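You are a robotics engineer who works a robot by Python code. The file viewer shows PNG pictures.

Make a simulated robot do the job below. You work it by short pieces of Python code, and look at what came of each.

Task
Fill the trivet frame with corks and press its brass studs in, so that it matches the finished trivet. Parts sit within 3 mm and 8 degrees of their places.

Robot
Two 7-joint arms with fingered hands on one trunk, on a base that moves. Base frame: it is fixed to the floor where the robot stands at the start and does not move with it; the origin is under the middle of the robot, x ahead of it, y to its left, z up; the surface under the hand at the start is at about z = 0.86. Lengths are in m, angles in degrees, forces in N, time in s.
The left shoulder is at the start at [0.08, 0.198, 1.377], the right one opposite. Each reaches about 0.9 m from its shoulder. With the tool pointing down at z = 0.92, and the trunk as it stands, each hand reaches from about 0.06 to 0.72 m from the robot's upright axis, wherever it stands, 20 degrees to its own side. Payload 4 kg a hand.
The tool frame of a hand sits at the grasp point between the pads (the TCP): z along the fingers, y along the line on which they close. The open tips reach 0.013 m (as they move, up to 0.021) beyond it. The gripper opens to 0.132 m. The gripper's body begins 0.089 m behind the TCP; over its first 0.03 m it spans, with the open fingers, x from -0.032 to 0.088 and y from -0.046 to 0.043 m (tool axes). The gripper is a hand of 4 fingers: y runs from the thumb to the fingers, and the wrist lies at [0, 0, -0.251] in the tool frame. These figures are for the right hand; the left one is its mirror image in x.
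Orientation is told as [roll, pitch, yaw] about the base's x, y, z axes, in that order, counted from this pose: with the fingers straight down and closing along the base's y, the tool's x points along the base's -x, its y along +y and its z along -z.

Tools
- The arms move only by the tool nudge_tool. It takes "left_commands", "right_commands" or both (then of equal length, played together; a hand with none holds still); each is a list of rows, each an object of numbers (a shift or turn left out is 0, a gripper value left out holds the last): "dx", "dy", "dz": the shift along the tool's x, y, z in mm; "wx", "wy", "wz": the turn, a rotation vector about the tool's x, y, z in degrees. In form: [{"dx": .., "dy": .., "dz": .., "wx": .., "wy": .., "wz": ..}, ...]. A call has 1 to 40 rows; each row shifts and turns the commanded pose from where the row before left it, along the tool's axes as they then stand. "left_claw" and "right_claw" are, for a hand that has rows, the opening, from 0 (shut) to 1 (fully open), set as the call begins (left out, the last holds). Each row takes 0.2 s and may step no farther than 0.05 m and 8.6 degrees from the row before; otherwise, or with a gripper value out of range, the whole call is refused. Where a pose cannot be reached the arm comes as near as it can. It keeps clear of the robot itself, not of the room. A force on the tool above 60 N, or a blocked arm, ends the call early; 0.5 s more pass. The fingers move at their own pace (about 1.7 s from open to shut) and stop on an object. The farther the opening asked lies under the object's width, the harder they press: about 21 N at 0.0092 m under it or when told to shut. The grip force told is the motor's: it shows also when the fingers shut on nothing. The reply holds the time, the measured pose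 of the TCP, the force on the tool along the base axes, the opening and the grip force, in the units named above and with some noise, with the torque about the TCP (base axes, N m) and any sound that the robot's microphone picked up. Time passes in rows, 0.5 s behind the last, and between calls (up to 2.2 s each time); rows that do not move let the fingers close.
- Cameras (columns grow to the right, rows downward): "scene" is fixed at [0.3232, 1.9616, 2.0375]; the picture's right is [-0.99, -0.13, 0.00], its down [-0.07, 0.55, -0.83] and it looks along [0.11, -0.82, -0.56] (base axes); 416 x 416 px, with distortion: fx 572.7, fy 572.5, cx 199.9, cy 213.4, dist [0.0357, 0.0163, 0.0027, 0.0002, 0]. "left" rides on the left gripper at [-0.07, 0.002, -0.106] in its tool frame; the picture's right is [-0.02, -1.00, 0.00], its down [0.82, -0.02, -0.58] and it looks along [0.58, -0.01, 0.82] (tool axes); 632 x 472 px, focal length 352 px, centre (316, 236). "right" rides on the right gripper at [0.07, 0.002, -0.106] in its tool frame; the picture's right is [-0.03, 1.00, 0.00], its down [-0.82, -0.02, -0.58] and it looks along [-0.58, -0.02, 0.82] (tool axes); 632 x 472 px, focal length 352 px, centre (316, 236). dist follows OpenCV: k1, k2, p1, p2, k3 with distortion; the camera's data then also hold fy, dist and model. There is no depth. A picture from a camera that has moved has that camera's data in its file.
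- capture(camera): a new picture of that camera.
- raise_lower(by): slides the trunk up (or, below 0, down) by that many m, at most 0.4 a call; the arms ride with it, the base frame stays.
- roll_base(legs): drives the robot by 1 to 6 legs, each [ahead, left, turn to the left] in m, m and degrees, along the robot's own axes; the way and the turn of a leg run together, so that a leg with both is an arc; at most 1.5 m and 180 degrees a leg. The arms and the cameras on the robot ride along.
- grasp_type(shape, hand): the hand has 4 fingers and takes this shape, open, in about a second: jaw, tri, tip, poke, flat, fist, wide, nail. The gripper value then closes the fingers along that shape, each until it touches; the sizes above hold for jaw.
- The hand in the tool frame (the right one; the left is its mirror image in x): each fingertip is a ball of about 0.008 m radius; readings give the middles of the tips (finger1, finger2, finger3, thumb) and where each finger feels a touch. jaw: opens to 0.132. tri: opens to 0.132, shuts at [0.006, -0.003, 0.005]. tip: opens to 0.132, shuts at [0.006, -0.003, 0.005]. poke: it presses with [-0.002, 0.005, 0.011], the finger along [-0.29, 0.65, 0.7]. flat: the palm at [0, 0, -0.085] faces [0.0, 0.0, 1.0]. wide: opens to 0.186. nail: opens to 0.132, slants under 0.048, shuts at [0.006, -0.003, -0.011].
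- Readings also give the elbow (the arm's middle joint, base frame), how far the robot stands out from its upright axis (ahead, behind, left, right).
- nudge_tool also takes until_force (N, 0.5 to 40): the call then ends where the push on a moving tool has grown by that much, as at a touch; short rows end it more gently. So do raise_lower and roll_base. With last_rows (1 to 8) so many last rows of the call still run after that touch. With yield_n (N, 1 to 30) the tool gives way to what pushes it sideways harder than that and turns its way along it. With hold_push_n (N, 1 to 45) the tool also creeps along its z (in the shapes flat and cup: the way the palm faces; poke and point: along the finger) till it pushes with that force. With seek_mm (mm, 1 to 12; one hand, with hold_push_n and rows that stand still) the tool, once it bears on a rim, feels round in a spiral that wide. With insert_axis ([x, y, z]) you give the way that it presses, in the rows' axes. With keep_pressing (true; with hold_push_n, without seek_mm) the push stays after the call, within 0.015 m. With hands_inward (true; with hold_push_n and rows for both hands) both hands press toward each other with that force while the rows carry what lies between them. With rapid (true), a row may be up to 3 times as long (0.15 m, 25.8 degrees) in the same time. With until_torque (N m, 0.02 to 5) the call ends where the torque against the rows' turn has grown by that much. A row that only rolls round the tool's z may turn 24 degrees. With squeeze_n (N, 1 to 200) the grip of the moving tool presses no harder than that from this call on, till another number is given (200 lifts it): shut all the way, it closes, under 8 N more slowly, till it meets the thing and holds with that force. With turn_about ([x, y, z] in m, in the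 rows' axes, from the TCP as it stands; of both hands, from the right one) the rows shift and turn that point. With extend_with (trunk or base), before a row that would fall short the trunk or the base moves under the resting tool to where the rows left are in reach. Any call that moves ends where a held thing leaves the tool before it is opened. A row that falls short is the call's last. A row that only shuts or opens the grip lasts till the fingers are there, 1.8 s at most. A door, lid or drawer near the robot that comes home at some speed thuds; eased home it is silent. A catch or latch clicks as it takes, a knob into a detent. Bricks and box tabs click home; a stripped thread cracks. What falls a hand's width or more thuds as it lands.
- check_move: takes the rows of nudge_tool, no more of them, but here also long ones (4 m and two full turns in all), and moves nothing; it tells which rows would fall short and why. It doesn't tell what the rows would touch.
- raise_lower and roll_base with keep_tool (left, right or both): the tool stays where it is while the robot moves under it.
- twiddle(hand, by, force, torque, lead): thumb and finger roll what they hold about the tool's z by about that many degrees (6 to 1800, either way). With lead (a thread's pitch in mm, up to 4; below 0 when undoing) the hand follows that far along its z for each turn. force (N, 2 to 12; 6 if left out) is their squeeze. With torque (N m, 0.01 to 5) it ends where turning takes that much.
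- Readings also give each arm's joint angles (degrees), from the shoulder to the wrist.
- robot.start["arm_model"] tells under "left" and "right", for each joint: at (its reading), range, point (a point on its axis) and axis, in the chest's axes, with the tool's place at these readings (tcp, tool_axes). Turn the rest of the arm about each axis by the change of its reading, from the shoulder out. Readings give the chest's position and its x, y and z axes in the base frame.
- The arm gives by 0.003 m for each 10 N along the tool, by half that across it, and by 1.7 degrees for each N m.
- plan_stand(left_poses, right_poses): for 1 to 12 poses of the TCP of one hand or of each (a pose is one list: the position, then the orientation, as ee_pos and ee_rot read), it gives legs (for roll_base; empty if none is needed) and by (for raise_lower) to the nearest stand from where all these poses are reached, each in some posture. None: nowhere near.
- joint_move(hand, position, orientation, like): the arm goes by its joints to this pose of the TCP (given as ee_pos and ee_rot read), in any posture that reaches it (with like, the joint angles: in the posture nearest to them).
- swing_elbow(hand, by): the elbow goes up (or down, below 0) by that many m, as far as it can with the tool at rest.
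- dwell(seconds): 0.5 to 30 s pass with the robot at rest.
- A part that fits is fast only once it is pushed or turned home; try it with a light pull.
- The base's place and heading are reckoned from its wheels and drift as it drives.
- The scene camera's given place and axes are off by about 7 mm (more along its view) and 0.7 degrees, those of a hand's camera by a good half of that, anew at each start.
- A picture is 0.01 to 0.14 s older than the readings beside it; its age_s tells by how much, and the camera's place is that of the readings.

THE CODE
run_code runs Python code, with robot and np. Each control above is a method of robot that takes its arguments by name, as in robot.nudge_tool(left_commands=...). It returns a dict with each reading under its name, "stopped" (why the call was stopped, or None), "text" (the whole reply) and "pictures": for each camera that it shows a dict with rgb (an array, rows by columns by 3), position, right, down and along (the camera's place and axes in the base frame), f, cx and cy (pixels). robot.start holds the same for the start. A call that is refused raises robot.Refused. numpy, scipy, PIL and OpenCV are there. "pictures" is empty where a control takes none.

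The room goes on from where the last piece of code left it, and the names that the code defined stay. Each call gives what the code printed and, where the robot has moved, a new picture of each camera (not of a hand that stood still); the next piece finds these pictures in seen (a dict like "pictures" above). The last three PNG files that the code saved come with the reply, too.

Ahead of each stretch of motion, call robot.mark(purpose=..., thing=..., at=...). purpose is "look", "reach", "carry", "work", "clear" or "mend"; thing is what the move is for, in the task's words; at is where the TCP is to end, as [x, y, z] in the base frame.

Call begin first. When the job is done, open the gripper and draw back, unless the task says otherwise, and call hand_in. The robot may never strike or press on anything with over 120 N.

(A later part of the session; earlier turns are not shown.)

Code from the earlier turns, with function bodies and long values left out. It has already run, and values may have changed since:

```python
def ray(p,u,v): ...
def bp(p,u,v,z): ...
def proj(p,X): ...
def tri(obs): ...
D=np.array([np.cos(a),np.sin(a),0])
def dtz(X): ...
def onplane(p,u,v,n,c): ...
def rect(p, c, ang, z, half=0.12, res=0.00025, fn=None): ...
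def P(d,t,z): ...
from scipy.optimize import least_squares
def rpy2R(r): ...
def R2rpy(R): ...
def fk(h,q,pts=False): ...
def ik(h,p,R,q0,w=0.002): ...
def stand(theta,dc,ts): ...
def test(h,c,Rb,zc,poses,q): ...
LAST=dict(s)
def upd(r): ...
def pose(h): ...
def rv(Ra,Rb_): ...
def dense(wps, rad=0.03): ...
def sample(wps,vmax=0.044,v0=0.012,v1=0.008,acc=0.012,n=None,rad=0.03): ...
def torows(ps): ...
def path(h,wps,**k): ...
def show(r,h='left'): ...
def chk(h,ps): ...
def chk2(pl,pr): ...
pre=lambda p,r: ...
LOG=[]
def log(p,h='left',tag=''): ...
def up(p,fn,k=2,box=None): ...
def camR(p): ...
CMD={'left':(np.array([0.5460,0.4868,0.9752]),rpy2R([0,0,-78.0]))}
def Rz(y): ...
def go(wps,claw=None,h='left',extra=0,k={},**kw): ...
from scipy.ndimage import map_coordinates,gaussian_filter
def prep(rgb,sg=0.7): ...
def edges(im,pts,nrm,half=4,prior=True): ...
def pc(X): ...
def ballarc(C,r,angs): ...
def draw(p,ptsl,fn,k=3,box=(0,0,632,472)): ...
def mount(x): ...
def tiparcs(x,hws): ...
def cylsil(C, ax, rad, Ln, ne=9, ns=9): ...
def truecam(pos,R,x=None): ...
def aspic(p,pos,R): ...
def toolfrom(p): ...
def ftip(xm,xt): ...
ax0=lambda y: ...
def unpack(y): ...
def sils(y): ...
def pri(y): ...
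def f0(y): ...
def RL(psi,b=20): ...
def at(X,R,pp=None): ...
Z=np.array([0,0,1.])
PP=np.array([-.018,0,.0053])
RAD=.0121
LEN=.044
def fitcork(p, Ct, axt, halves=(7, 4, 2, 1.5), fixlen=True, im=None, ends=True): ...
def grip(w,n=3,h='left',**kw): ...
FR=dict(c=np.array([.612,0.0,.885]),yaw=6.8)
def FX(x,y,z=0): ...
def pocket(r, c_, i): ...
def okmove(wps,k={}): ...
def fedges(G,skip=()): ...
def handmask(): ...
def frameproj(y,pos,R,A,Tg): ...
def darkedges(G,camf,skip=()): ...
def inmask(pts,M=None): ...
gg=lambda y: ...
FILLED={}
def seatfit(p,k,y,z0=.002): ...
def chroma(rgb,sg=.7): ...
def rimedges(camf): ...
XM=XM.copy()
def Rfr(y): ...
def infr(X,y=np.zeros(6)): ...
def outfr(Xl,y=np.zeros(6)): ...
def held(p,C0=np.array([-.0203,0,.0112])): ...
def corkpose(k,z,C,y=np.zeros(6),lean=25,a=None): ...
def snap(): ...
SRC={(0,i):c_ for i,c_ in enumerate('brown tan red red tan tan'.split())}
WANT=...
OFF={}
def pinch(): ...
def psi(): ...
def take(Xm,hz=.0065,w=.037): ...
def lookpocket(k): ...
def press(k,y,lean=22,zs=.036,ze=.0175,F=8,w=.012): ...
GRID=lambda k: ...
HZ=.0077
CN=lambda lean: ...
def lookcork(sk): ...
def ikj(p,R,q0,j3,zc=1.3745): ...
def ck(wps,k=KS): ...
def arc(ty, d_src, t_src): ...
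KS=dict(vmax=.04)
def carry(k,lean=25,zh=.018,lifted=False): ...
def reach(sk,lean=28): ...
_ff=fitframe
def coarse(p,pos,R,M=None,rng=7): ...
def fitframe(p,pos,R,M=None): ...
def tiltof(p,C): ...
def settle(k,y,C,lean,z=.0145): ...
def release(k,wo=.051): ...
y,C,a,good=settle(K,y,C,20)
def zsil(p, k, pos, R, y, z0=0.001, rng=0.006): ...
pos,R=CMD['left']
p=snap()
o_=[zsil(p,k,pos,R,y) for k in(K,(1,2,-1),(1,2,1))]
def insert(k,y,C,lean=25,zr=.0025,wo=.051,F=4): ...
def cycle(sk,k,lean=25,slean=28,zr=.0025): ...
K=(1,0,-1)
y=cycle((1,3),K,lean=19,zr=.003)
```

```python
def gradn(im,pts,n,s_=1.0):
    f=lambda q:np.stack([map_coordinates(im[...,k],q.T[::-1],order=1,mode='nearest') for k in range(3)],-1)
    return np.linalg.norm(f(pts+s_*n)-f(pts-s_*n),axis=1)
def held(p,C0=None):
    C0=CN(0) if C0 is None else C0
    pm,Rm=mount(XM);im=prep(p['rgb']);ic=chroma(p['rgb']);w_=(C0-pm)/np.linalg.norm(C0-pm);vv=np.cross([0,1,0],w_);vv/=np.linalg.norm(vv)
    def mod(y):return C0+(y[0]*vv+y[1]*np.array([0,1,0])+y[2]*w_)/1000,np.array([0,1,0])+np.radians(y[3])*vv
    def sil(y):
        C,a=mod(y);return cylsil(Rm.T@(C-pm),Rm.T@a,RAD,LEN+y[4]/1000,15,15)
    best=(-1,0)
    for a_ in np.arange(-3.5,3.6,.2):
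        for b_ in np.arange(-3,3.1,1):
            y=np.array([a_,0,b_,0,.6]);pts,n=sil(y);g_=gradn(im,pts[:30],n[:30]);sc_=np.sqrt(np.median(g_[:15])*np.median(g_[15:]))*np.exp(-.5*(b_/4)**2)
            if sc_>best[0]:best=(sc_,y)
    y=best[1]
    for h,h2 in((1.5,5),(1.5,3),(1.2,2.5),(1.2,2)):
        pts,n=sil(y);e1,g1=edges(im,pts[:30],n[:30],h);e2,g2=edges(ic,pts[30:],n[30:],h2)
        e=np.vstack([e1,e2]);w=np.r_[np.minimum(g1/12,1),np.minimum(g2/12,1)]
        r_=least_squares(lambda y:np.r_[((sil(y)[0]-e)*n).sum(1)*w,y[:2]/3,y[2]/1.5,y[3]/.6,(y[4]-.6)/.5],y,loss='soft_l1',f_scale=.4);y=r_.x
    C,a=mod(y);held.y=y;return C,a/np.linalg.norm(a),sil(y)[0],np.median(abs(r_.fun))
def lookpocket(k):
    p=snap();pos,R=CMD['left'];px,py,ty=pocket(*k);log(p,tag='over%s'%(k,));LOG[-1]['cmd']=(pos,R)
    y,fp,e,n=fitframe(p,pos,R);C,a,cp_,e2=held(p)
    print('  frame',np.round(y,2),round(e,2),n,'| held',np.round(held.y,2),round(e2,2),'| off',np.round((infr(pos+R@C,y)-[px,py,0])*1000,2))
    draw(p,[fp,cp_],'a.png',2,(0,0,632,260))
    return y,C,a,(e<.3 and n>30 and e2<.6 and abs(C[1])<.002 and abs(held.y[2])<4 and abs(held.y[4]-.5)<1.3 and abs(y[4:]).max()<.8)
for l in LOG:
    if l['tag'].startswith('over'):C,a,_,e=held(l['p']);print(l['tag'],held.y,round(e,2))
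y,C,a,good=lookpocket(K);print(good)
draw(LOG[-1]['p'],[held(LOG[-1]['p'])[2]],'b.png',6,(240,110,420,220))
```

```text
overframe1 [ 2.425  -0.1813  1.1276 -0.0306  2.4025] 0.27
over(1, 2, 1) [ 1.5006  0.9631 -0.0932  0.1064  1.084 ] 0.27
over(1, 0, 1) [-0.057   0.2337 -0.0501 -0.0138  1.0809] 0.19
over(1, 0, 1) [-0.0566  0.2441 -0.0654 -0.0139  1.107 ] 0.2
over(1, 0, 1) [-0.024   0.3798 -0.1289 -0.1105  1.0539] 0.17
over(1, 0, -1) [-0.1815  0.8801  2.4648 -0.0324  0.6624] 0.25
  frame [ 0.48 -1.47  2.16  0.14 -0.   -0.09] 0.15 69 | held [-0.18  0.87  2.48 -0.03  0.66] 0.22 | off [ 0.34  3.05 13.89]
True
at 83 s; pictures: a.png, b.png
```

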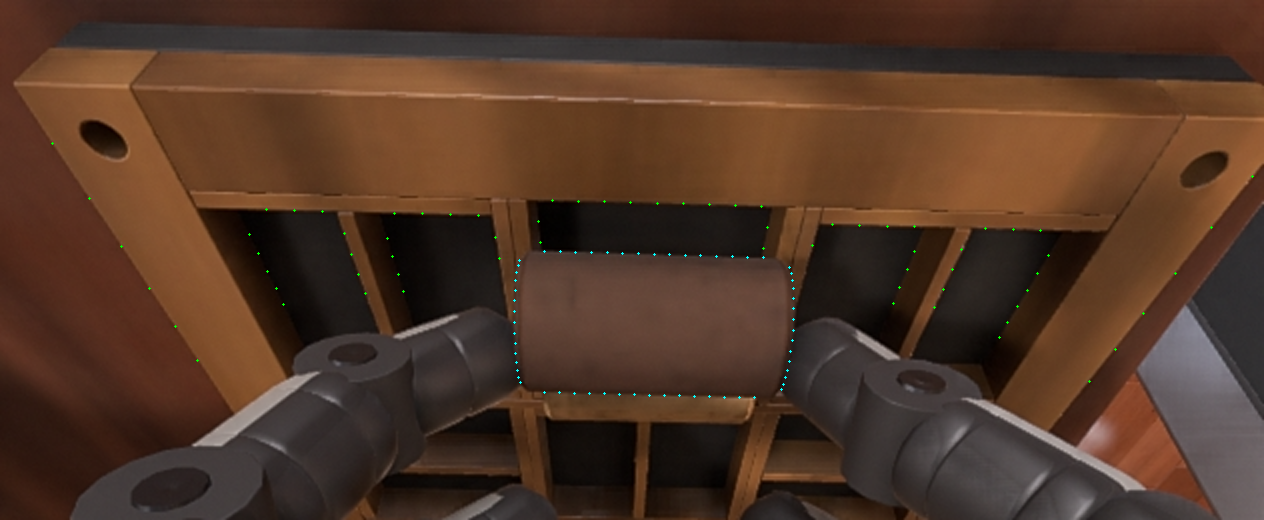

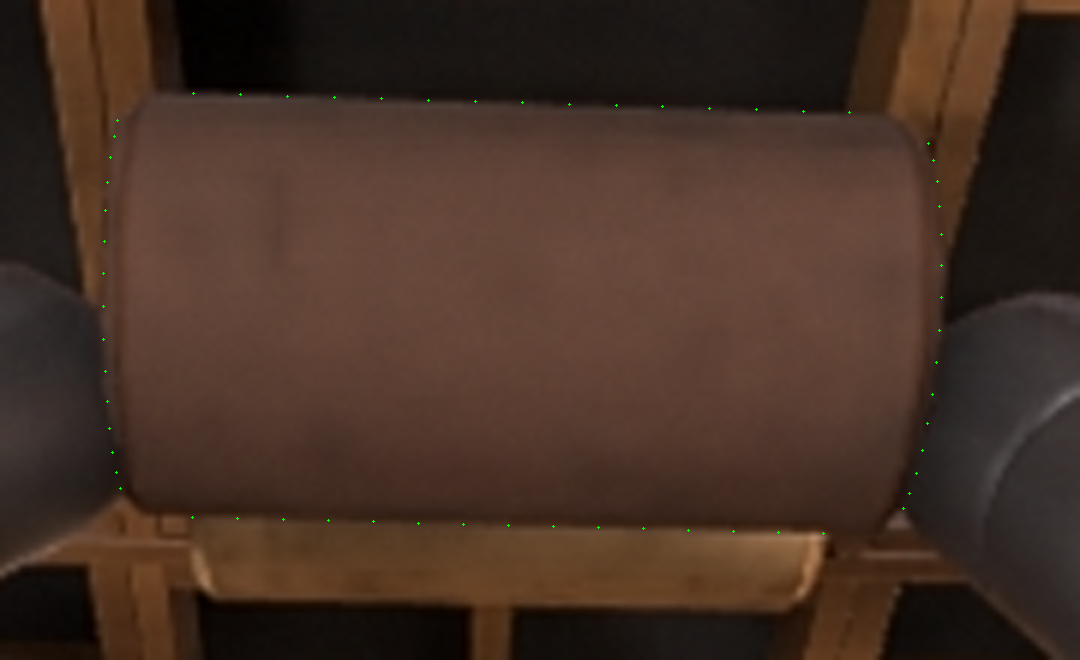

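```python
y,C,a,good=settle(K,y,C,19,z=.0138);assert good
y=insert(K,y,C,19,zr=.002);print(LAST['left_joint angles'],LAST['chest position'])
```

```text
t 83.8 stop None left [0.621, -0.0575, 0.9207] [0.0, 18.9, -82.6] F [-0.6, 1.3, -0.2] w 0.0373 g 1.1
  rows 3 err mm [-1.4  1.2 -1.1]
  frame [ 0.2  -1.27  1.87  0.29 -0.01 -0.08] 0.13 62 | held [-0.31  0.88  2.46 -0.01  0.62] 0.23 | off [ 0.09 -0.34 14.02]
t 85.1 stop None left [0.6221, -0.0563, 0.9101] [-0.1, 19.0, -82.2] F [-0.3, 0.3, 0.4] w 0.038 g 0.8
  rows 4 err mm [-0.1  2.1  0.3]
  frame [ 0.35 -1.94  0.67] hand off [0.3 0.7 3.2] cork z 3.74 tilt -0.4
t 86.4 stop None left [0.6221, -0.0562, 0.9099] [-0.1, 19.0, -82.2] F [-0.1, 0.1, 0.6] w 0.0503 g 0.1
  tips [[-0.0184, 0.0341, 0.0058], [0.0181, 0.0337, 0.0053], [0.0182, -0.0329, 0.005], [-0.0182, -0.0336, 0.0059]]
  SEATED z 0.94 tilt 8.4
[-28.7, 46.7, 26.8, 6.3, 28.2, -117.0, 94.0] [0.0924, 0.1234, 1.3664]
at 86 s; pictures: scene, left, a.png
```

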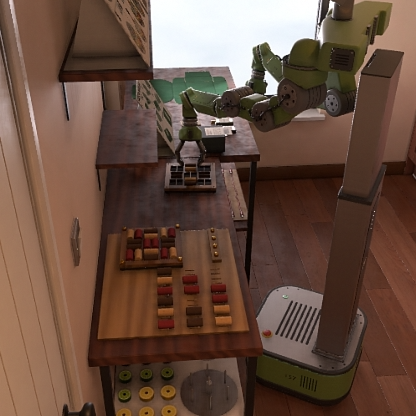

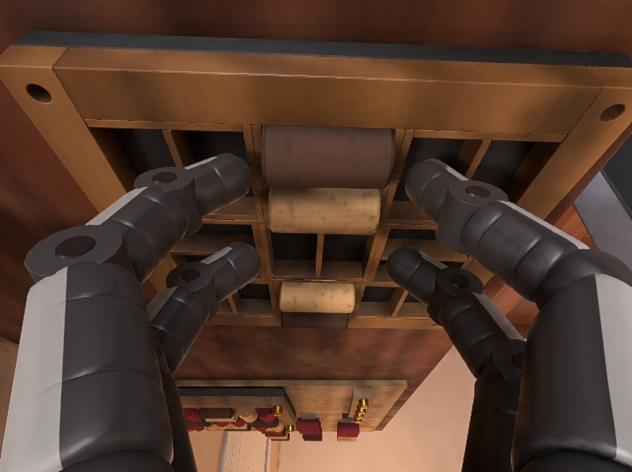

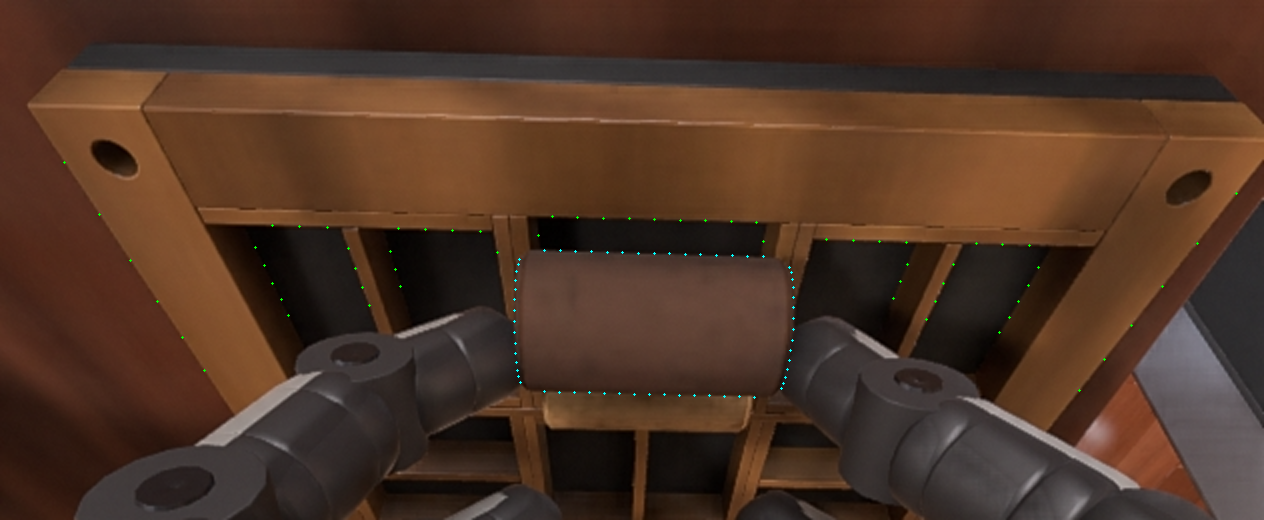

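```python
def zsil(p,k,pos,R,y,z0=.001):
    im=prep(p['rgb'],.5);o,Rc=truecam(pos,R);px,py,ty=pocket(*k);ax=np.array([0,1.,0]) if ty=='A' else np.array([1.,0,0])
    def sil(z,tl):
        C=Rc.T@(outfr([px,py,z/1000],y)-o);a=Rc.T@Rfr(y)@(ax+[0,0,np.tan(np.radians(tl))]);pts,n=cylsil(C,a,RAD,LEN,3,21)
        j=0 if pts[:21,1].mean()>pts[21:42,1].mean() else 21
        return pts[j:j+21],n[j:j+21]
    best=(-1,0)
    for z in np.arange(z0*1000-3,z0*1000+5.1,.25):
        for tl in np.arange(-15,15.1,1.5):
            sc_=np.sqrt(gradn(im,*sil(z,tl))).mean()
            if sc_>best[0]:best=(sc_,[z,tl])
    v=np.array(best[1]);pts,n=sil(*v);e,g_=edges(im,pts,n,1.2)
    v=least_squares(lambda v:((sil(*v)[0]-e)*n).sum(1),v,loss='soft_l1',f_scale=.3).x
    return round(float(v[0]),2),round(float(v[1]),1),sil(*v)[0]
p=snap();pos,R=CMD['left'];o_=[zsil(p,k,pos,R,y) for k in(K,(1,0,1),(1,2,-1),(1,2,1))];print([a[:2] for a in o_])
draw(p,[a[2] for a in o_],'a.png',3,(190,100,470,340))
```

```text
[(-1.01, -1.0), (-0.04, 0.2), (-0.66, 0.1), (-1.44, 1.5)]
at 86 s; pictures: a.png
```

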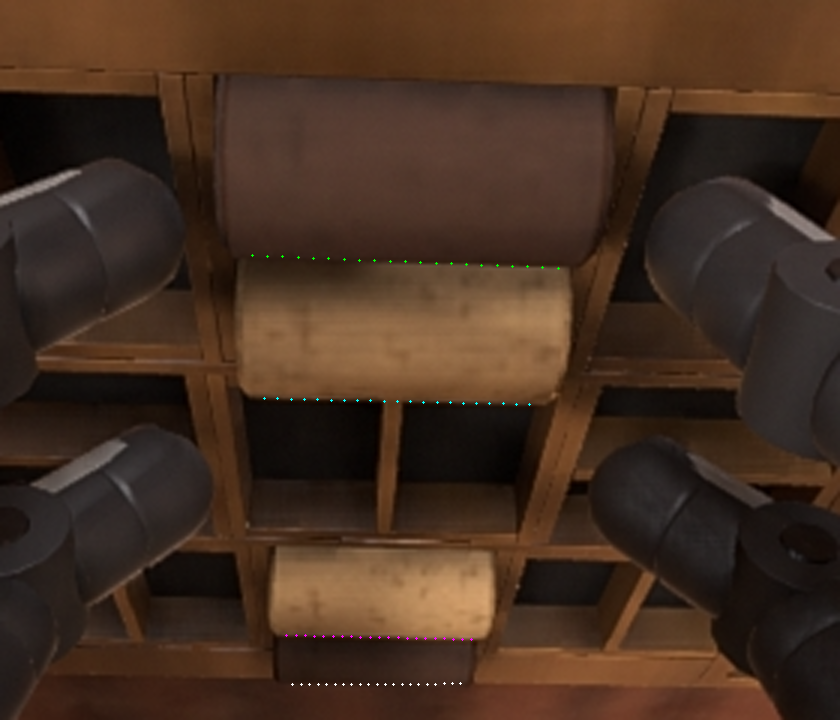

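```python
K=(2,0,1);sk=(2,1);assert SRC[sk]==WANT[K]
Xm=reach(sk);take(Xm,HZ,.038)
y,C,a,good=carry(K,25);print(good)
```

```text
t 91.8 stop None left [0.6008, 0.6595, 0.9009] [0.1, 28.0, -78.8] F [0.0, -0.5, -0.4] w 0.0571 g 0.1
  rows 23 err mm [0.3 2.1 0.3]
  q [50.3, 2.6, 49.3, 44.2, 6.3, -103.0, 10.5]
  cork off grid [-0.1  0.7  0.3] pinch above 7.4 0.24
  colour [142.  97.  62.]
t 93.5 stop None left [0.6006, 0.6596, 0.9011] [0.1, 28.0, -78.8] F [-0.5, -0.3, -0.5] w 0.0379 g 1.3
  tips [0.0287, 0.0232, -0.0229, -0.0275] touch [True, False, False, True]
t 99.8 stop None left [0.7036, -0.0485, 0.9229] [-0.1, 25.0, -172.6] F [0.4, -0.1, -0.4] w 0.0375 g 0.9
  rows 25 err mm [-0.4 -0.7 -0.6]
  q [-25.7, 13.3, 46.3, 36.0, 9.3, -95.5, -9.6] 1.3765
  frame [ 0.59  1.41  0.79  0.1  -0.27  0.03] 0.14 100 | held [ 0.12  0.94  1.52 -0.18  0.18] 0.17 | off [ 0.33 -2.39 16.06]
True
at 100 s; pictures: scene, left, b.png, a.png
```

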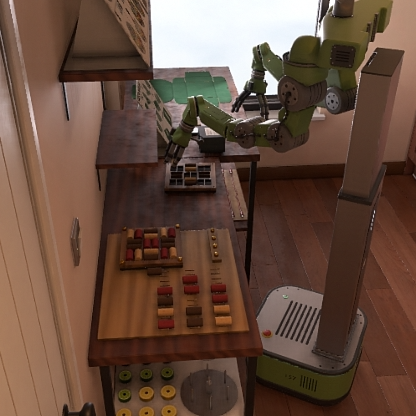

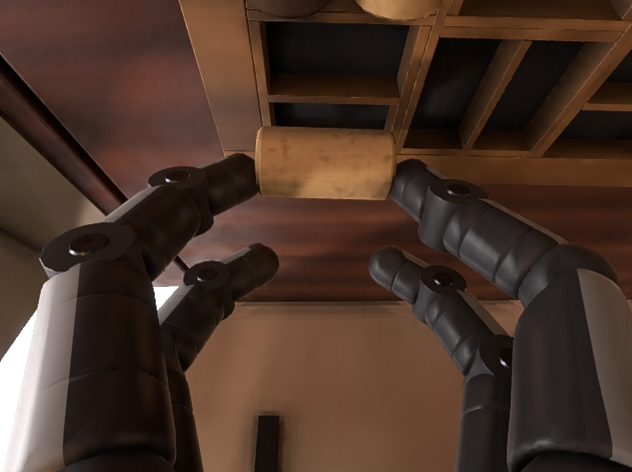

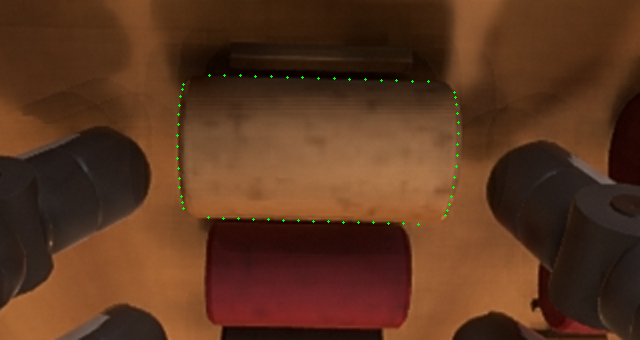

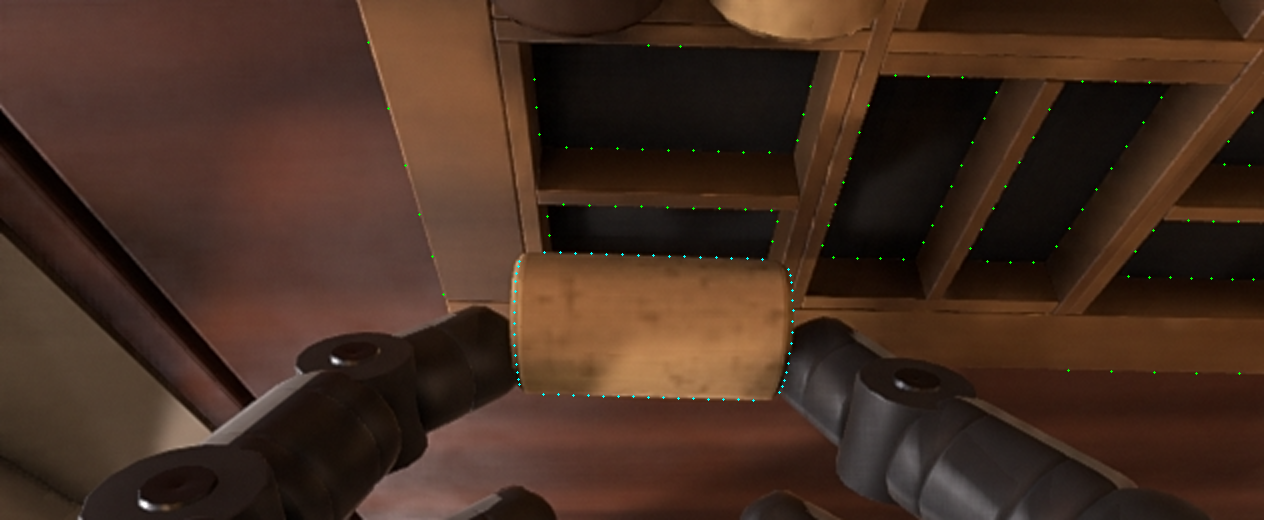

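```python
def held(p,C0=None):
    C0=CN(0) if C0 is None else C0
    pm,Rm=mount(XM);im=prep(p['rgb']);ic=chroma(p['rgb']);w_=(C0-pm)/np.linalg.norm(C0-pm);vv=np.cross([0,1,0],w_);vv/=np.linalg.norm(vv)
    def mod(y):return C0+(y[0]*vv+y[1]*np.array([0,1,0])+y[2]*w_)/1000,np.array([0,1,0])+np.radians(y[3])*vv
    def sil(y):
        C,a=mod(y);return cylsil(Rm.T@(C-pm),Rm.T@a,RAD,LEN+y[4]/1000,15,15)
    best=(-1,0)
    for a_ in np.arange(-3.5,3.6,.2):
        for b_ in np.arange(-3,3.1,1):
            y=np.array([a_,0.4,b_,0,.8]);pts,n=sil(y);g_=gradn(im,pts[:30],n[:30]);sc_=np.sqrt(np.median(g_[:15])*np.median(g_[15:]))*np.exp(-.5*(b_/4)**2)
            if sc_>best[0]:best=(sc_,y)
    y=best[1]
    for h,h2 in((1.5,5),(1.5,3),(1.2,2.5),(1.2,2.5)):
        pts,n=sil(y);e1,g1=edges(im,pts[:30],n[:30],h);e2,g2=edges(ic,pts[30:],n[30:],h2);e3,g3=edges(im,pts[30:],n[30:],h2)
        o_=((e3-e2)*n[30:]).sum(1)
        for sl in(slice(0,15),slice(15,30)):
            if .5<np.median(o_[sl])<3.5:e2[sl]=e3[sl];g2[sl]=g3[sl]
        e=np.vstack([e1,e2]);w=np.r_[np.minimum(g1/12,1),np.minimum(g2/12,1)]
        r_=least_squares(lambda y:np.r_[((sil(y)[0]-e)*n).sum(1)*w,y[:2]/3,y[2]/1.5,y[3]/.6,(y[4]-.8)/.5],y,loss='soft_l1',f_scale=.4);y=r_.x
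    C,a=mod(y);held.y=y;return C,a/np.linalg.norm(a),sil(y)[0],np.median(abs(r_.fun))
for l in LOG:
    if l['tag'].startswith('over'):C,a,_,e=held(l['p']);print(l['tag'],np.round(held.y,2),round(e,2))
y,C,a,good=lookpocket(K);assert good
y,C,a,good=settle(K,y,C,25);assert good
y=insert(K,y,C,25)
```

```text
overframe1 [ 2.42 -0.18  1.13 -0.03  2.4 ] 0.26
over(1, 2, 1) [ 1.5   0.96 -0.07  0.11  1.09] 0.27
over(1, 0, 1) [-0.06  0.23 -0.04 -0.01  1.09] 0.19
over(1, 0, 1) [-0.06  0.25 -0.05 -0.02  1.12] 0.2
over(1, 0, 1) [-0.02  0.38 -0.12 -0.11  1.06] 0.17
over(1, 0, -1) [-0.18  0.88  2.57 -0.03  0.73] 0.26
over(1, 0, -1) [-0.18  0.87  2.59 -0.03  0.73] 0.2
over(1, 0, -1) [-0.31  0.87  2.57 -0.01  0.69] 0.22
over(2, 0, 1) [ 0.12  0.94  1.52 -0.18  0.19] 0.18
  frame [ 0.61  1.41  0.77  0.1  -0.27  0.01] 0.14 100 | held [ 0.12  0.94  1.51 -0.18  0.18] 0.18 | off [ 0.32 -2.4  16.06]
t 100.9 stop None left [0.7041, -0.0452, 0.922] [-0.1, 25.0, -172.7] F [0.4, 0.3, 0.3] w 0.0391 g 1.4
  rows 3 err mm [0.7 0.3 0.1]
  frame [ 0.21  1.27  1.27  0.24 -0.29  0.03] 0.15 97 | held [ 0.3   0.68  1.78 -0.43  0.51] 0.3 | off [ 0.6   0.19 13.96]
t 102.0 stop None left [0.7025, -0.0461, 0.9106] [-0.2, 25.1, -172.2] F [1.1, 0.6, 1.0] w 0.0399 g 3.9
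  rows 3 err mm [-0.3 -0.3  0.1]
  frame [ 0.44  1.59 -0.11] hand off [0.1 0.2 3.9] cork z 4.72 tilt 0.4
t 103.1 stop None left [0.7023, -0.0463, 0.9102] [-0.2, 24.9, -172.3] F [-0.1, -0.6, -0.2] w 0.0504 g 0.0
  tips [[-0.0183, 0.0332, 0.0054], [0.0184, 0.0334, 0.0045], [0.0181, -0.0328, 0.0052], [-0.0178, -0.0328, 0.0043]]
  SEATED z -0.15 tilt 0.3
at 103 s; pictures: scene, left, a.png
```

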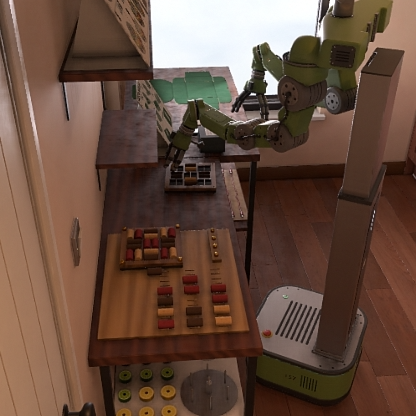

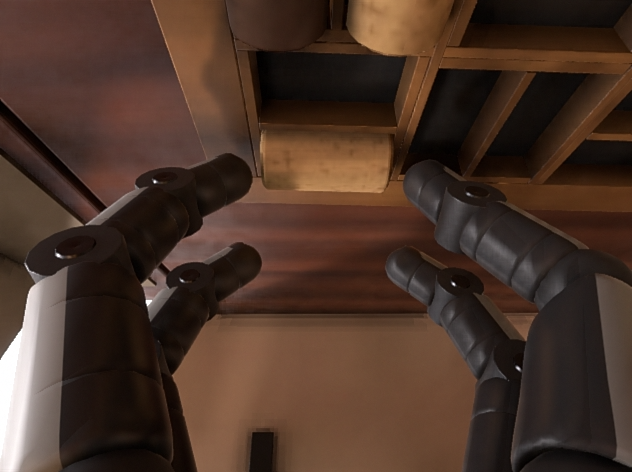

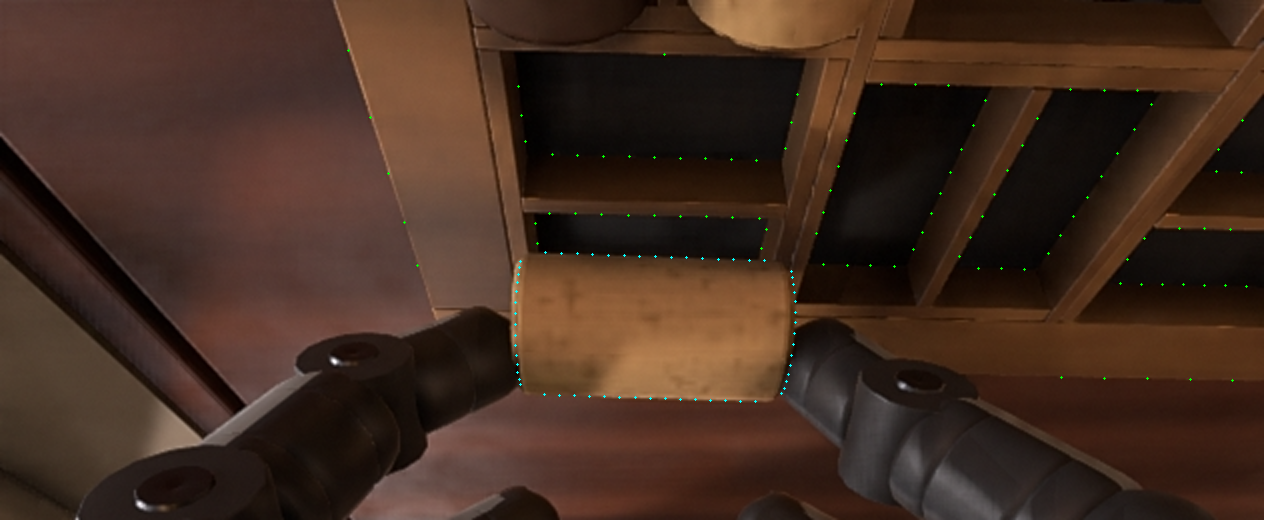

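```python
AIM={'A':np.array([.4,1.3,.6,.1,0,0]),'B':np.array([0,-.5,.3,.1,0,0])}
def carry(k,lean=25,zh=.0175):
    p0=pinch();R0_=CMD['left'][1];px,py,ty=pocket(*k);d0,t0,_=dtz(p0)
    hv=corkpose(k,zh,CN(lean)+[0,.0006,0],AIM[ty],lean=lean);Xh=hv[0]+hv[1]@PP
    wps=[at(p0+Z*(.935-p0[2]),R0_)+(.025,)]+arc(ty,d0,t0)
    wps+=[at(Xh+Z*(.938-Xh[2])-D*max(0,dtz(Xh)[0]-.65)*.5,hv[1])+(.022,),hv]
    assert okmove(wps,KS)
    robot.mark(purpose='carry',thing=WANT[k]+' cork',at=corkpose(k,.002,CN(lean),lean=lean)[0].tolist())
    r=go(wps,k=KS,extra=2);print('  q',r['left_joint angles'],r['chest position'][2]);assert not r['stopped']
    return lookpocket(k)
def place(k,y,C,lean=25,zr=.002):
    px,py,ty=pocket(*k);pos,R=CMD['left'];of=(infr(pos+R@C,y)-[px,py,0])*1000
    al,ac=(of[1],of[0]) if ty=='A' else (of[0],of[1])
    if abs(al)>1.2 or abs(ac)>2.5:
        y,C,a,good=settle(k,y,C,lean);assert good
    return insert(k,y,C,lean,zr)
def cycle(sk,k,lean=25,slean=28,zr=.002):
    assert SRC[sk]==WANT[k] and k not in FILLED
    Xm=reach(sk,slean);take(Xm,HZ,.038)
    y,C,a,good=carry(k,lean);assert good
    return place(k,y,C,lean,zr)
K=(2,0,-1);y=cycle((1,1),K)
```

```text
t 108.9 stop None left [0.5258, 0.6445, 0.9004] [0.1, 28.1, -78.6] F [-0.8, 0.1, 0.5] w 0.0569 g 0.0
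  rows 24 err mm [ 0.2  2.2 -0.2]
  q [54.3, -16.5, 59.5, 55.3, 7.4, -103.8, 6.5]
  cork off grid [ 2.6 -1.1  1.1] pinch above 6.6 0.34
  colour [135.  46.  51.]
t 110.0 stop None left [0.5244, 0.6419, 0.9013] [0.1, 28.1, -78.6] F [-0.2, -0.7, -0.3] w 0.0373 g 6.8
  tips [0.0284, 0.0165, -0.0172, -0.0275] touch [True, False, False, True]
t 116.2 stop None left [0.6778, -0.0502, 0.924] [0.2, 24.9, -172.1] F [-0.2, -0.2, 0.3] w 0.0382 g 4.5
  rows 25 err mm [ 0.1 -0.8  0.4]
  q [-27.8, 8.0, 51.1, 37.9, 10.1, -98.3, -6.3] 1.3741
  frame [-1.22  2.75 -0.42 -0.25 -0.03  0.07] 0.15 87 | held [0.01 0.75 2.76 0.53 0.75] 0.18 | off [ 3.81 -1.42 16.72]
t 117.3 stop None left [0.6735, -0.0485, 0.922] [0.0, 24.9, -172.6] F [-0.9, -0.6, 0.3] w 0.038 g 4.0
  rows 3 err mm [-0.2  0.   0.6]
  frame [-1.08  2.41  0.49 -0.15 -0.05  0.15] 0.19 79 | held [0.04 0.62 2.57 0.33 0.56] 0.22 | off [-0.34  0.39 13.79]
t 118.4 stop None left [0.6747, -0.0483, 0.9101] [0.1, 24.9, -172.5] F [-0.4, -1.6, 3.0] w 0.0377 g 1.0
  rows 3 err mm [0.6 0.6 0.5]
  frame [-1.62  1.94 -0.65] hand off [0.5 0.3 3.2] cork z 5.66 tilt 3.9
Traceback (most recent call last):
  File "code64", line 23, in <module>
    K=(2,0,-1);y=cycle((1,1),K)
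                 ~~~~~^^^^^^^^^
  File "code64", line 22, in cycle
    return place(k,y,C,lean,zr)
  File "code64", line 17, in place
    return insert(k,y,C,lean,zr)
  File "code58", line 9, in insert
    assert abs(tl)<3.5 and z_<zr*1000+3.5
           ^^^^^^^^^^^^^^^^^^^^^^^^^^^^^^
AssertionError
at 118 s; pictures: scene, left, b.png, a.png
```

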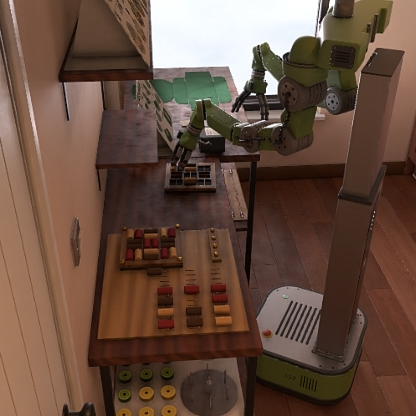

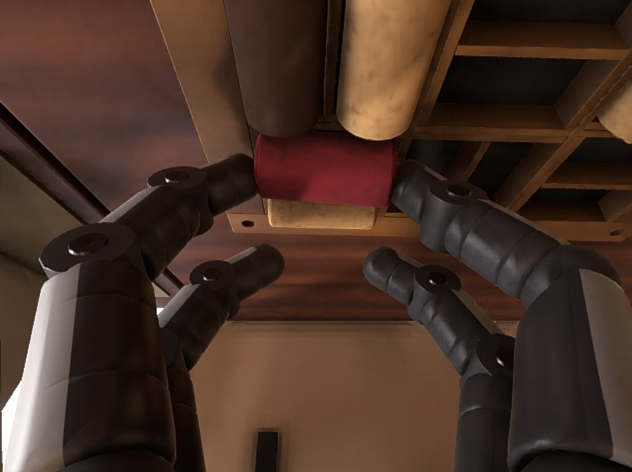

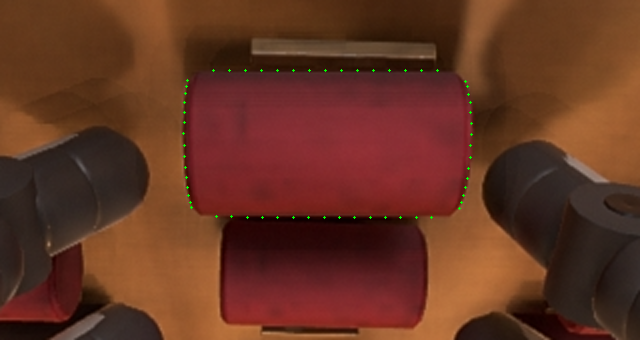

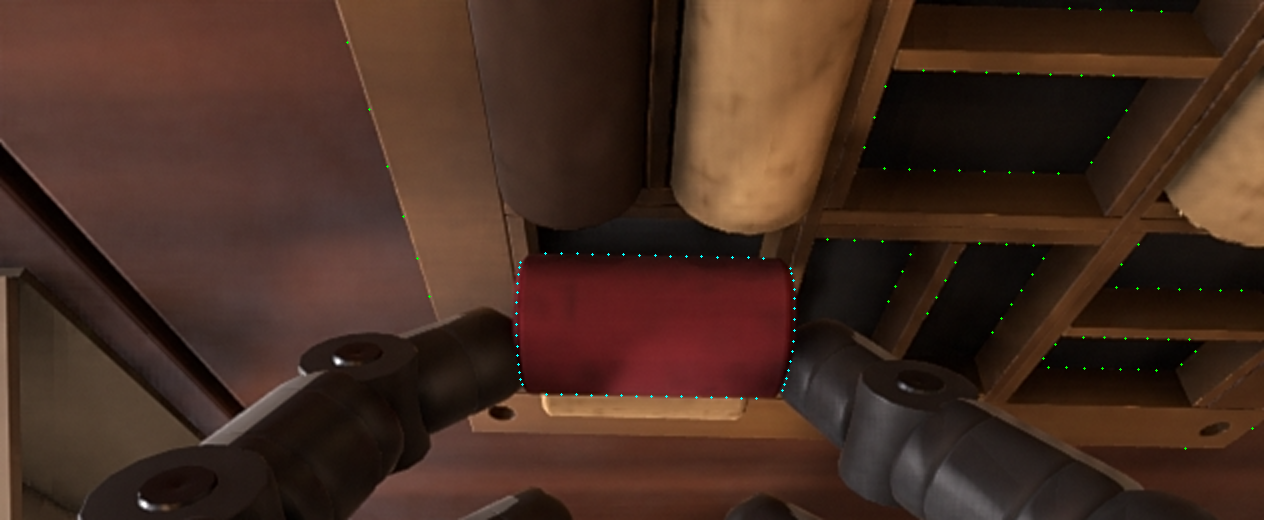

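```python
pos,R=CMD['left']
r=go([(pos-ax0(FR['yaw']+90)*.0008-Z*.0012,R)])
p=snap();pos,R=CMD['left'];y=fitframe(p,pos,R)[0];print(y,zsil(p,K,pos,R,y,.003)[:2])
release(K)
p=snap();y=fitframe(p,pos,R)[0];o_=[zsil(p,k,pos,R,y) for k in(K,(2,0,1))];print([a[:2] for a in o_])
```

```text
t 119.1 stop None left [0.6734, -0.0485, 0.9089] [0.0, 24.8, -172.6] F [0.1, 0.6, 0.8] w 0.0383 g 1.5
  rows 1 err mm [-0.8  1.2  0.5]
[-0.8946  0.8472  0.0341 -0.1057 -0.0248  0.1101] (6.13, 2.9)
t 120.4 stop None left [0.6735, -0.0487, 0.9091] [0.0, 24.9, -172.6] F [-1.0, 0.8, 0.4] w 0.0499 g 0.0
  tips [[-0.0178, 0.0341, 0.006], [0.0185, 0.0334, 0.0042], [0.0181, -0.0334, 0.0048], [-0.0184, -0.0334, 0.0064]]
[(-0.19, 0.6), (-0.13, -0.0)]
at 120 s; pictures: scene, left
```

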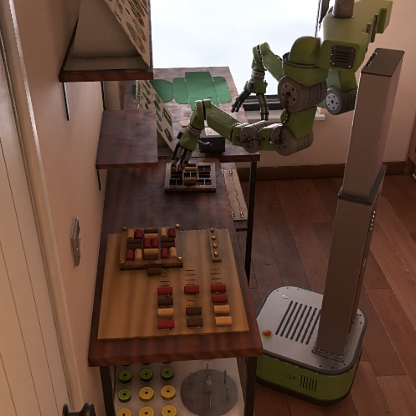

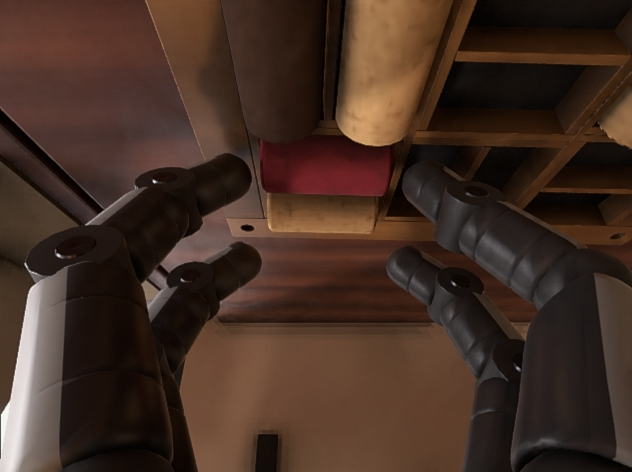

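```python
def insert(k,y,C,lean=25,zr=.0025,wo=.051,F=4,zmax=7):
    t2=corkpose(k,zr,C,y,lean);t1=corkpose(k,.0128,C,y,lean)
    r=go([t1+(0.001,),t2],k=dict(vmax=.004),until_force=F)
    p=snap();pos,R=CMD['left'];y2=_ff(p,pos,R,halves=(4,2.5,1.5),y0=y)[0];px,py,_=pocket(*k)
    hd_=(infr(pos+R@C,y2)-[px,py,0])*1000;z_,tl,pts=zsil(p,k,pos,R,y2,z0=zr+.002)
    print('  frame',np.round(y2[:3],2),'hand off',np.round(hd_,1),'cork z',z_,'tilt',tl)
    assert abs(tl)<5 and z_+abs(tl)*.38<zmax+2
    release(k,wo)
    p=snap();y2=_ff(p,pos,R,halves=(4,2.5,1.5),y0=y2)[0];z_,tl,pts=zsil(p,k,pos,R,y2);print('  SEATED z',z_,'tilt',tl);return y2
def draw(p,ptsl,fn,k=3,box=(0,0,632,472),_d=draw):
    if fn=='b.png' and QUIET:return
    return _d(p,ptsl,fn,k,box)
QUIET=True
AIM['A']=np.array([-.5,1.8,.3,0,0,0])
K=(2,2,1);y=cycle((1,2),K)
```

```text
t 126.4 stop None left [0.5133, 0.685, 0.9016] [0.3, 28.1, -78.4] F [-0.5, 0.6, 0.2] w 0.0559 g 0.1
  rows 25 err mm [ 0.1 -0.8  1. ]
  q [60.0, -14.3, 63.0, 47.5, 5.8, -97.7, -0.4]
  cork off grid [ 0.4  1.6 -0.4] pinch above 8.1 0.47
  colour [121.  40.  44.]
Traceback (most recent call last):
  File "code66", line 16, in <module>
    K=(2,2,1);y=cycle((1,2),K)
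                ~~~~~^^^^^^^^^
  File "code64", line 20, in cycle
    Xm=reach(sk,slean);take(Xm,HZ,.038)
  File "code54", line 27, in reach
    return lookcork(sk)
  File "code44", line 24, in lookcork
    draw(p,[pts],'b.png',2,(170,90,490,260));assert e<.45;return Xm
                                                    ^^^^^
AssertionError
at 126 s; pictures: scene, left
```

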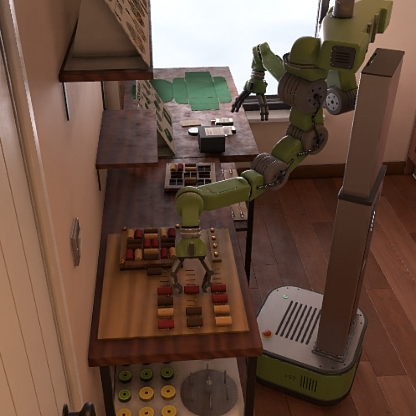

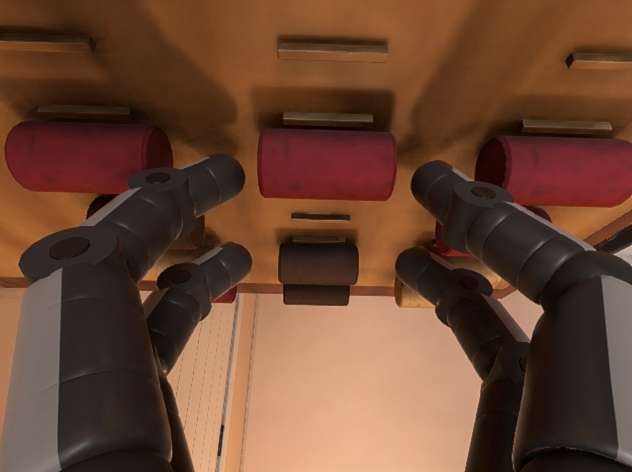

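```python
def lookcork(sk):
    p=snap();pos,R=CMD['left'];X=GRID(sk)+OFF.get(sk,0)
    C,a,pts,e0=fitcork(p,R.T@(X-pos),R.T@ax0(11.4),halves=(9,5,2,1.5));X0=pos+R@C
    C,a,pts,e=held(p,C-[0,.0004,0]);Xm=pos+R@C
    u,v=pts.mean(0).astype(int);col=np.median(p['rgb'][v-15:v+15,u-30:u+30].reshape(-1,3),0)
    nm='red' if col[0]>2.1*col[1] else('tan' if col[0]>105 and col[1]>1.3*col[2] else 'brown')
    print('  cork off grid',np.round((X0-GRID(sk))*1000,1),np.round((Xm-GRID(sk))*1000,1),round(e,2),col,nm)
    assert e<.6 and np.linalg.norm(Xm-X0)<.004 and nm==SRC[sk];return Xm
Xm=lookcork((1,2));take(Xm,HZ,.038)
y,C,a,good=carry(K,25);assert good
y=place(K,y,C)
```

```text
cork off grid [ 0.4  1.6 -0.3] [ 0.   3.1 -1.7] 0.13 [116.  38.  42.] red
t 127.5 stop None left [0.5116, 0.6886, 0.897] [0.2, 28.1, -78.4] F [0.3, 0.0, -0.3] w 0.0372 g 6.2
  tips [0.0282, 0.0159, -0.0157, -0.0262] touch [True, False, False, True]
t 133.9 stop None left [0.6863, 0.0613, 0.9231] [-0.2, 24.8, -172.3] F [1.0, -0.1, -0.4] w 0.0389 g 1.5
  rows 26 err mm [-3.  -0.3 -0.2]
  q [-16.5, -11.4, 64.3, 47.4, 13.4, -98.0, -18.5] 1.3719
  frame [ 1.2   4.78  0.46 -0.17 -0.13 -0.07] 0.14 81 | held [ 0.72  0.68 -1.8  -0.15  0.89] 0.21 | off [-3.07 -2.74 19.11]
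t 135.0 stop None left [0.6899, 0.0665, 0.9195] [-0.3, 24.8, -172.9] F [0.2, -0.3, 1.4] w 0.0393 g 1.9
  rows 3 err mm [-2.1  1.8  0.8]
  frame [ 0.46  3.76  0.29  0.05 -0.23 -0.04] 0.13 83 | held [ 0.76  0.36 -1.39 -0.5   0.64] 0.3 | off [ 1.39  0.97 14.56]
t 136.3 stop None left [0.6889, 0.0637, 0.9058] [-0.3, 24.8, -172.8] F [0.7, -0.4, 0.7] w 0.037 g 3.8
  rows 4 err mm [-1.8  0.2 -0.3]
  frame [ 1.2   3.66 -0.31] hand off [-0.4 -0.1  2.6] cork z 4.32 tilt -0.2
t 137.7 stop None left [0.689, 0.0638, 0.9059] [-0.3, 24.8, -172.8] F [0.0, -0.2, 0.0] w 0.051 g 0.1
  tips [[-0.0183, 0.0337, 0.0047], [0.0176, 0.0336, 0.0055], [0.0173, -0.0337, 0.0044], [-0.0179, -0.0328, 0.0046]]
  SEATED z -0.44 tilt -0.1
at 138 s; pictures: scene, left, a.png
```

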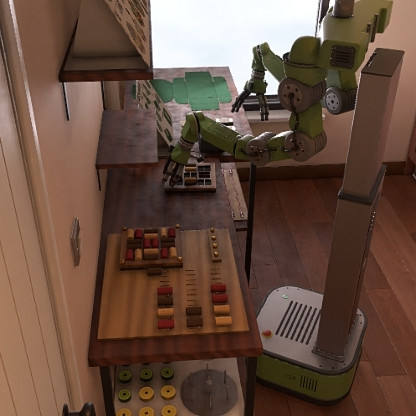

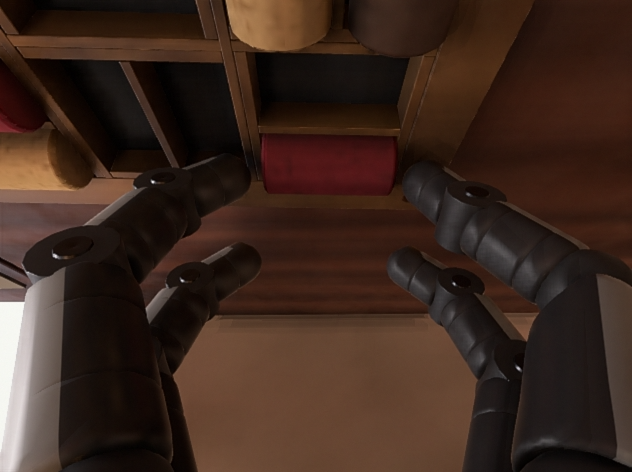

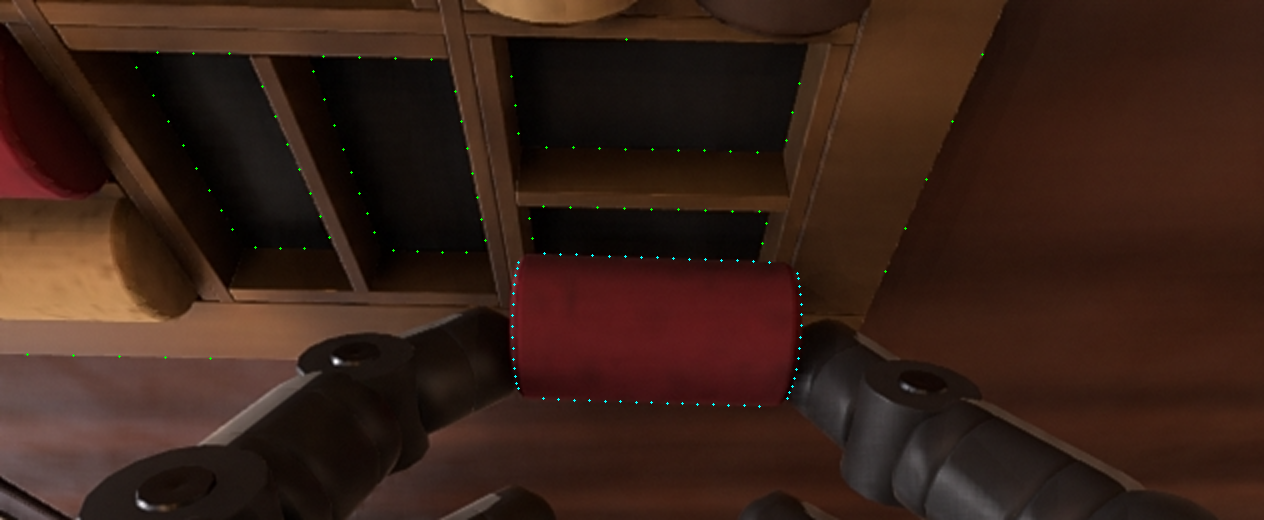

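```python
AIM['A']=np.array([.5,3.2,.2,0,0,0])
K=(2,2,-1);y=cycle((0,4),K)
```

```text
t 144.1 stop None left [0.4161, 0.7604, 0.9001] [0.0, 28.0, -78.5] F [0.0, 0.3, -0.3] w 0.0572 g 0.0
  rows 27 err mm [-0.8  1.7 -0.5]
  q [76.8, -15.4, 64.8, 45.9, 7.2, -89.1, -19.7]
  cork off grid [-0.2  2.4  0.2] [-0.8  4.  -0.9] 0.27 [140.  96.  63.] tan
t 145.2 stop None left [0.4156, 0.7635, 0.9003] [-0.1, 28.0, -78.5] F [0.2, 0.2, -0.2] w 0.0386 g 10.5
  tips [0.0278, 0.0169, -0.0173, -0.0291] touch [True, False, False, True]
t 152.0 stop None left [0.6625, 0.0607, 0.923] [0.0, 24.9, -172.4] F [-0.2, 0.0, -0.5] w 0.0382 g 3.7
  rows 28 err mm [-1.   1.2 -0.2]
  q [-18.5, -18.1, 69.7, 47.9, 12.7, -97.4, -16.7] 1.3735
  frame [-0.08  4.09  0.26  0.04  0.03  0.13] 0.14 56 | held [-0.31  0.37 -2.04 -0.1   1.38] 0.17 | off [-1.28 -0.83 18.62]
t 153.5 stop None left [0.6633, 0.0603, 0.9062] [0.0, 24.9, -172.4] F [1.3, -0.2, 0.9] w 0.0397 g 3.7
  rows 5 err mm [-1.3 -0.2 -0.4]
  frame [-0.34  4.17 -0.36] hand off [ 0.2 -0.1  2.6] cork z 3.97 tilt -0.2
t 154.9 stop None left [0.6628, 0.0603, 0.9061] [0.0, 24.9, -172.4] F [-0.4, -0.3, -0.3] w 0.0494 g 0.1
  tips [[-0.0172, 0.0333, 0.0045], [0.0177, 0.0329, 0.0052], [0.0182, -0.0327, 0.0048], [-0.0182, -0.0325, 0.0045]]
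  SEATED z -0.95 tilt 0.3
at 155 s; pictures: scene, left, a.png
```

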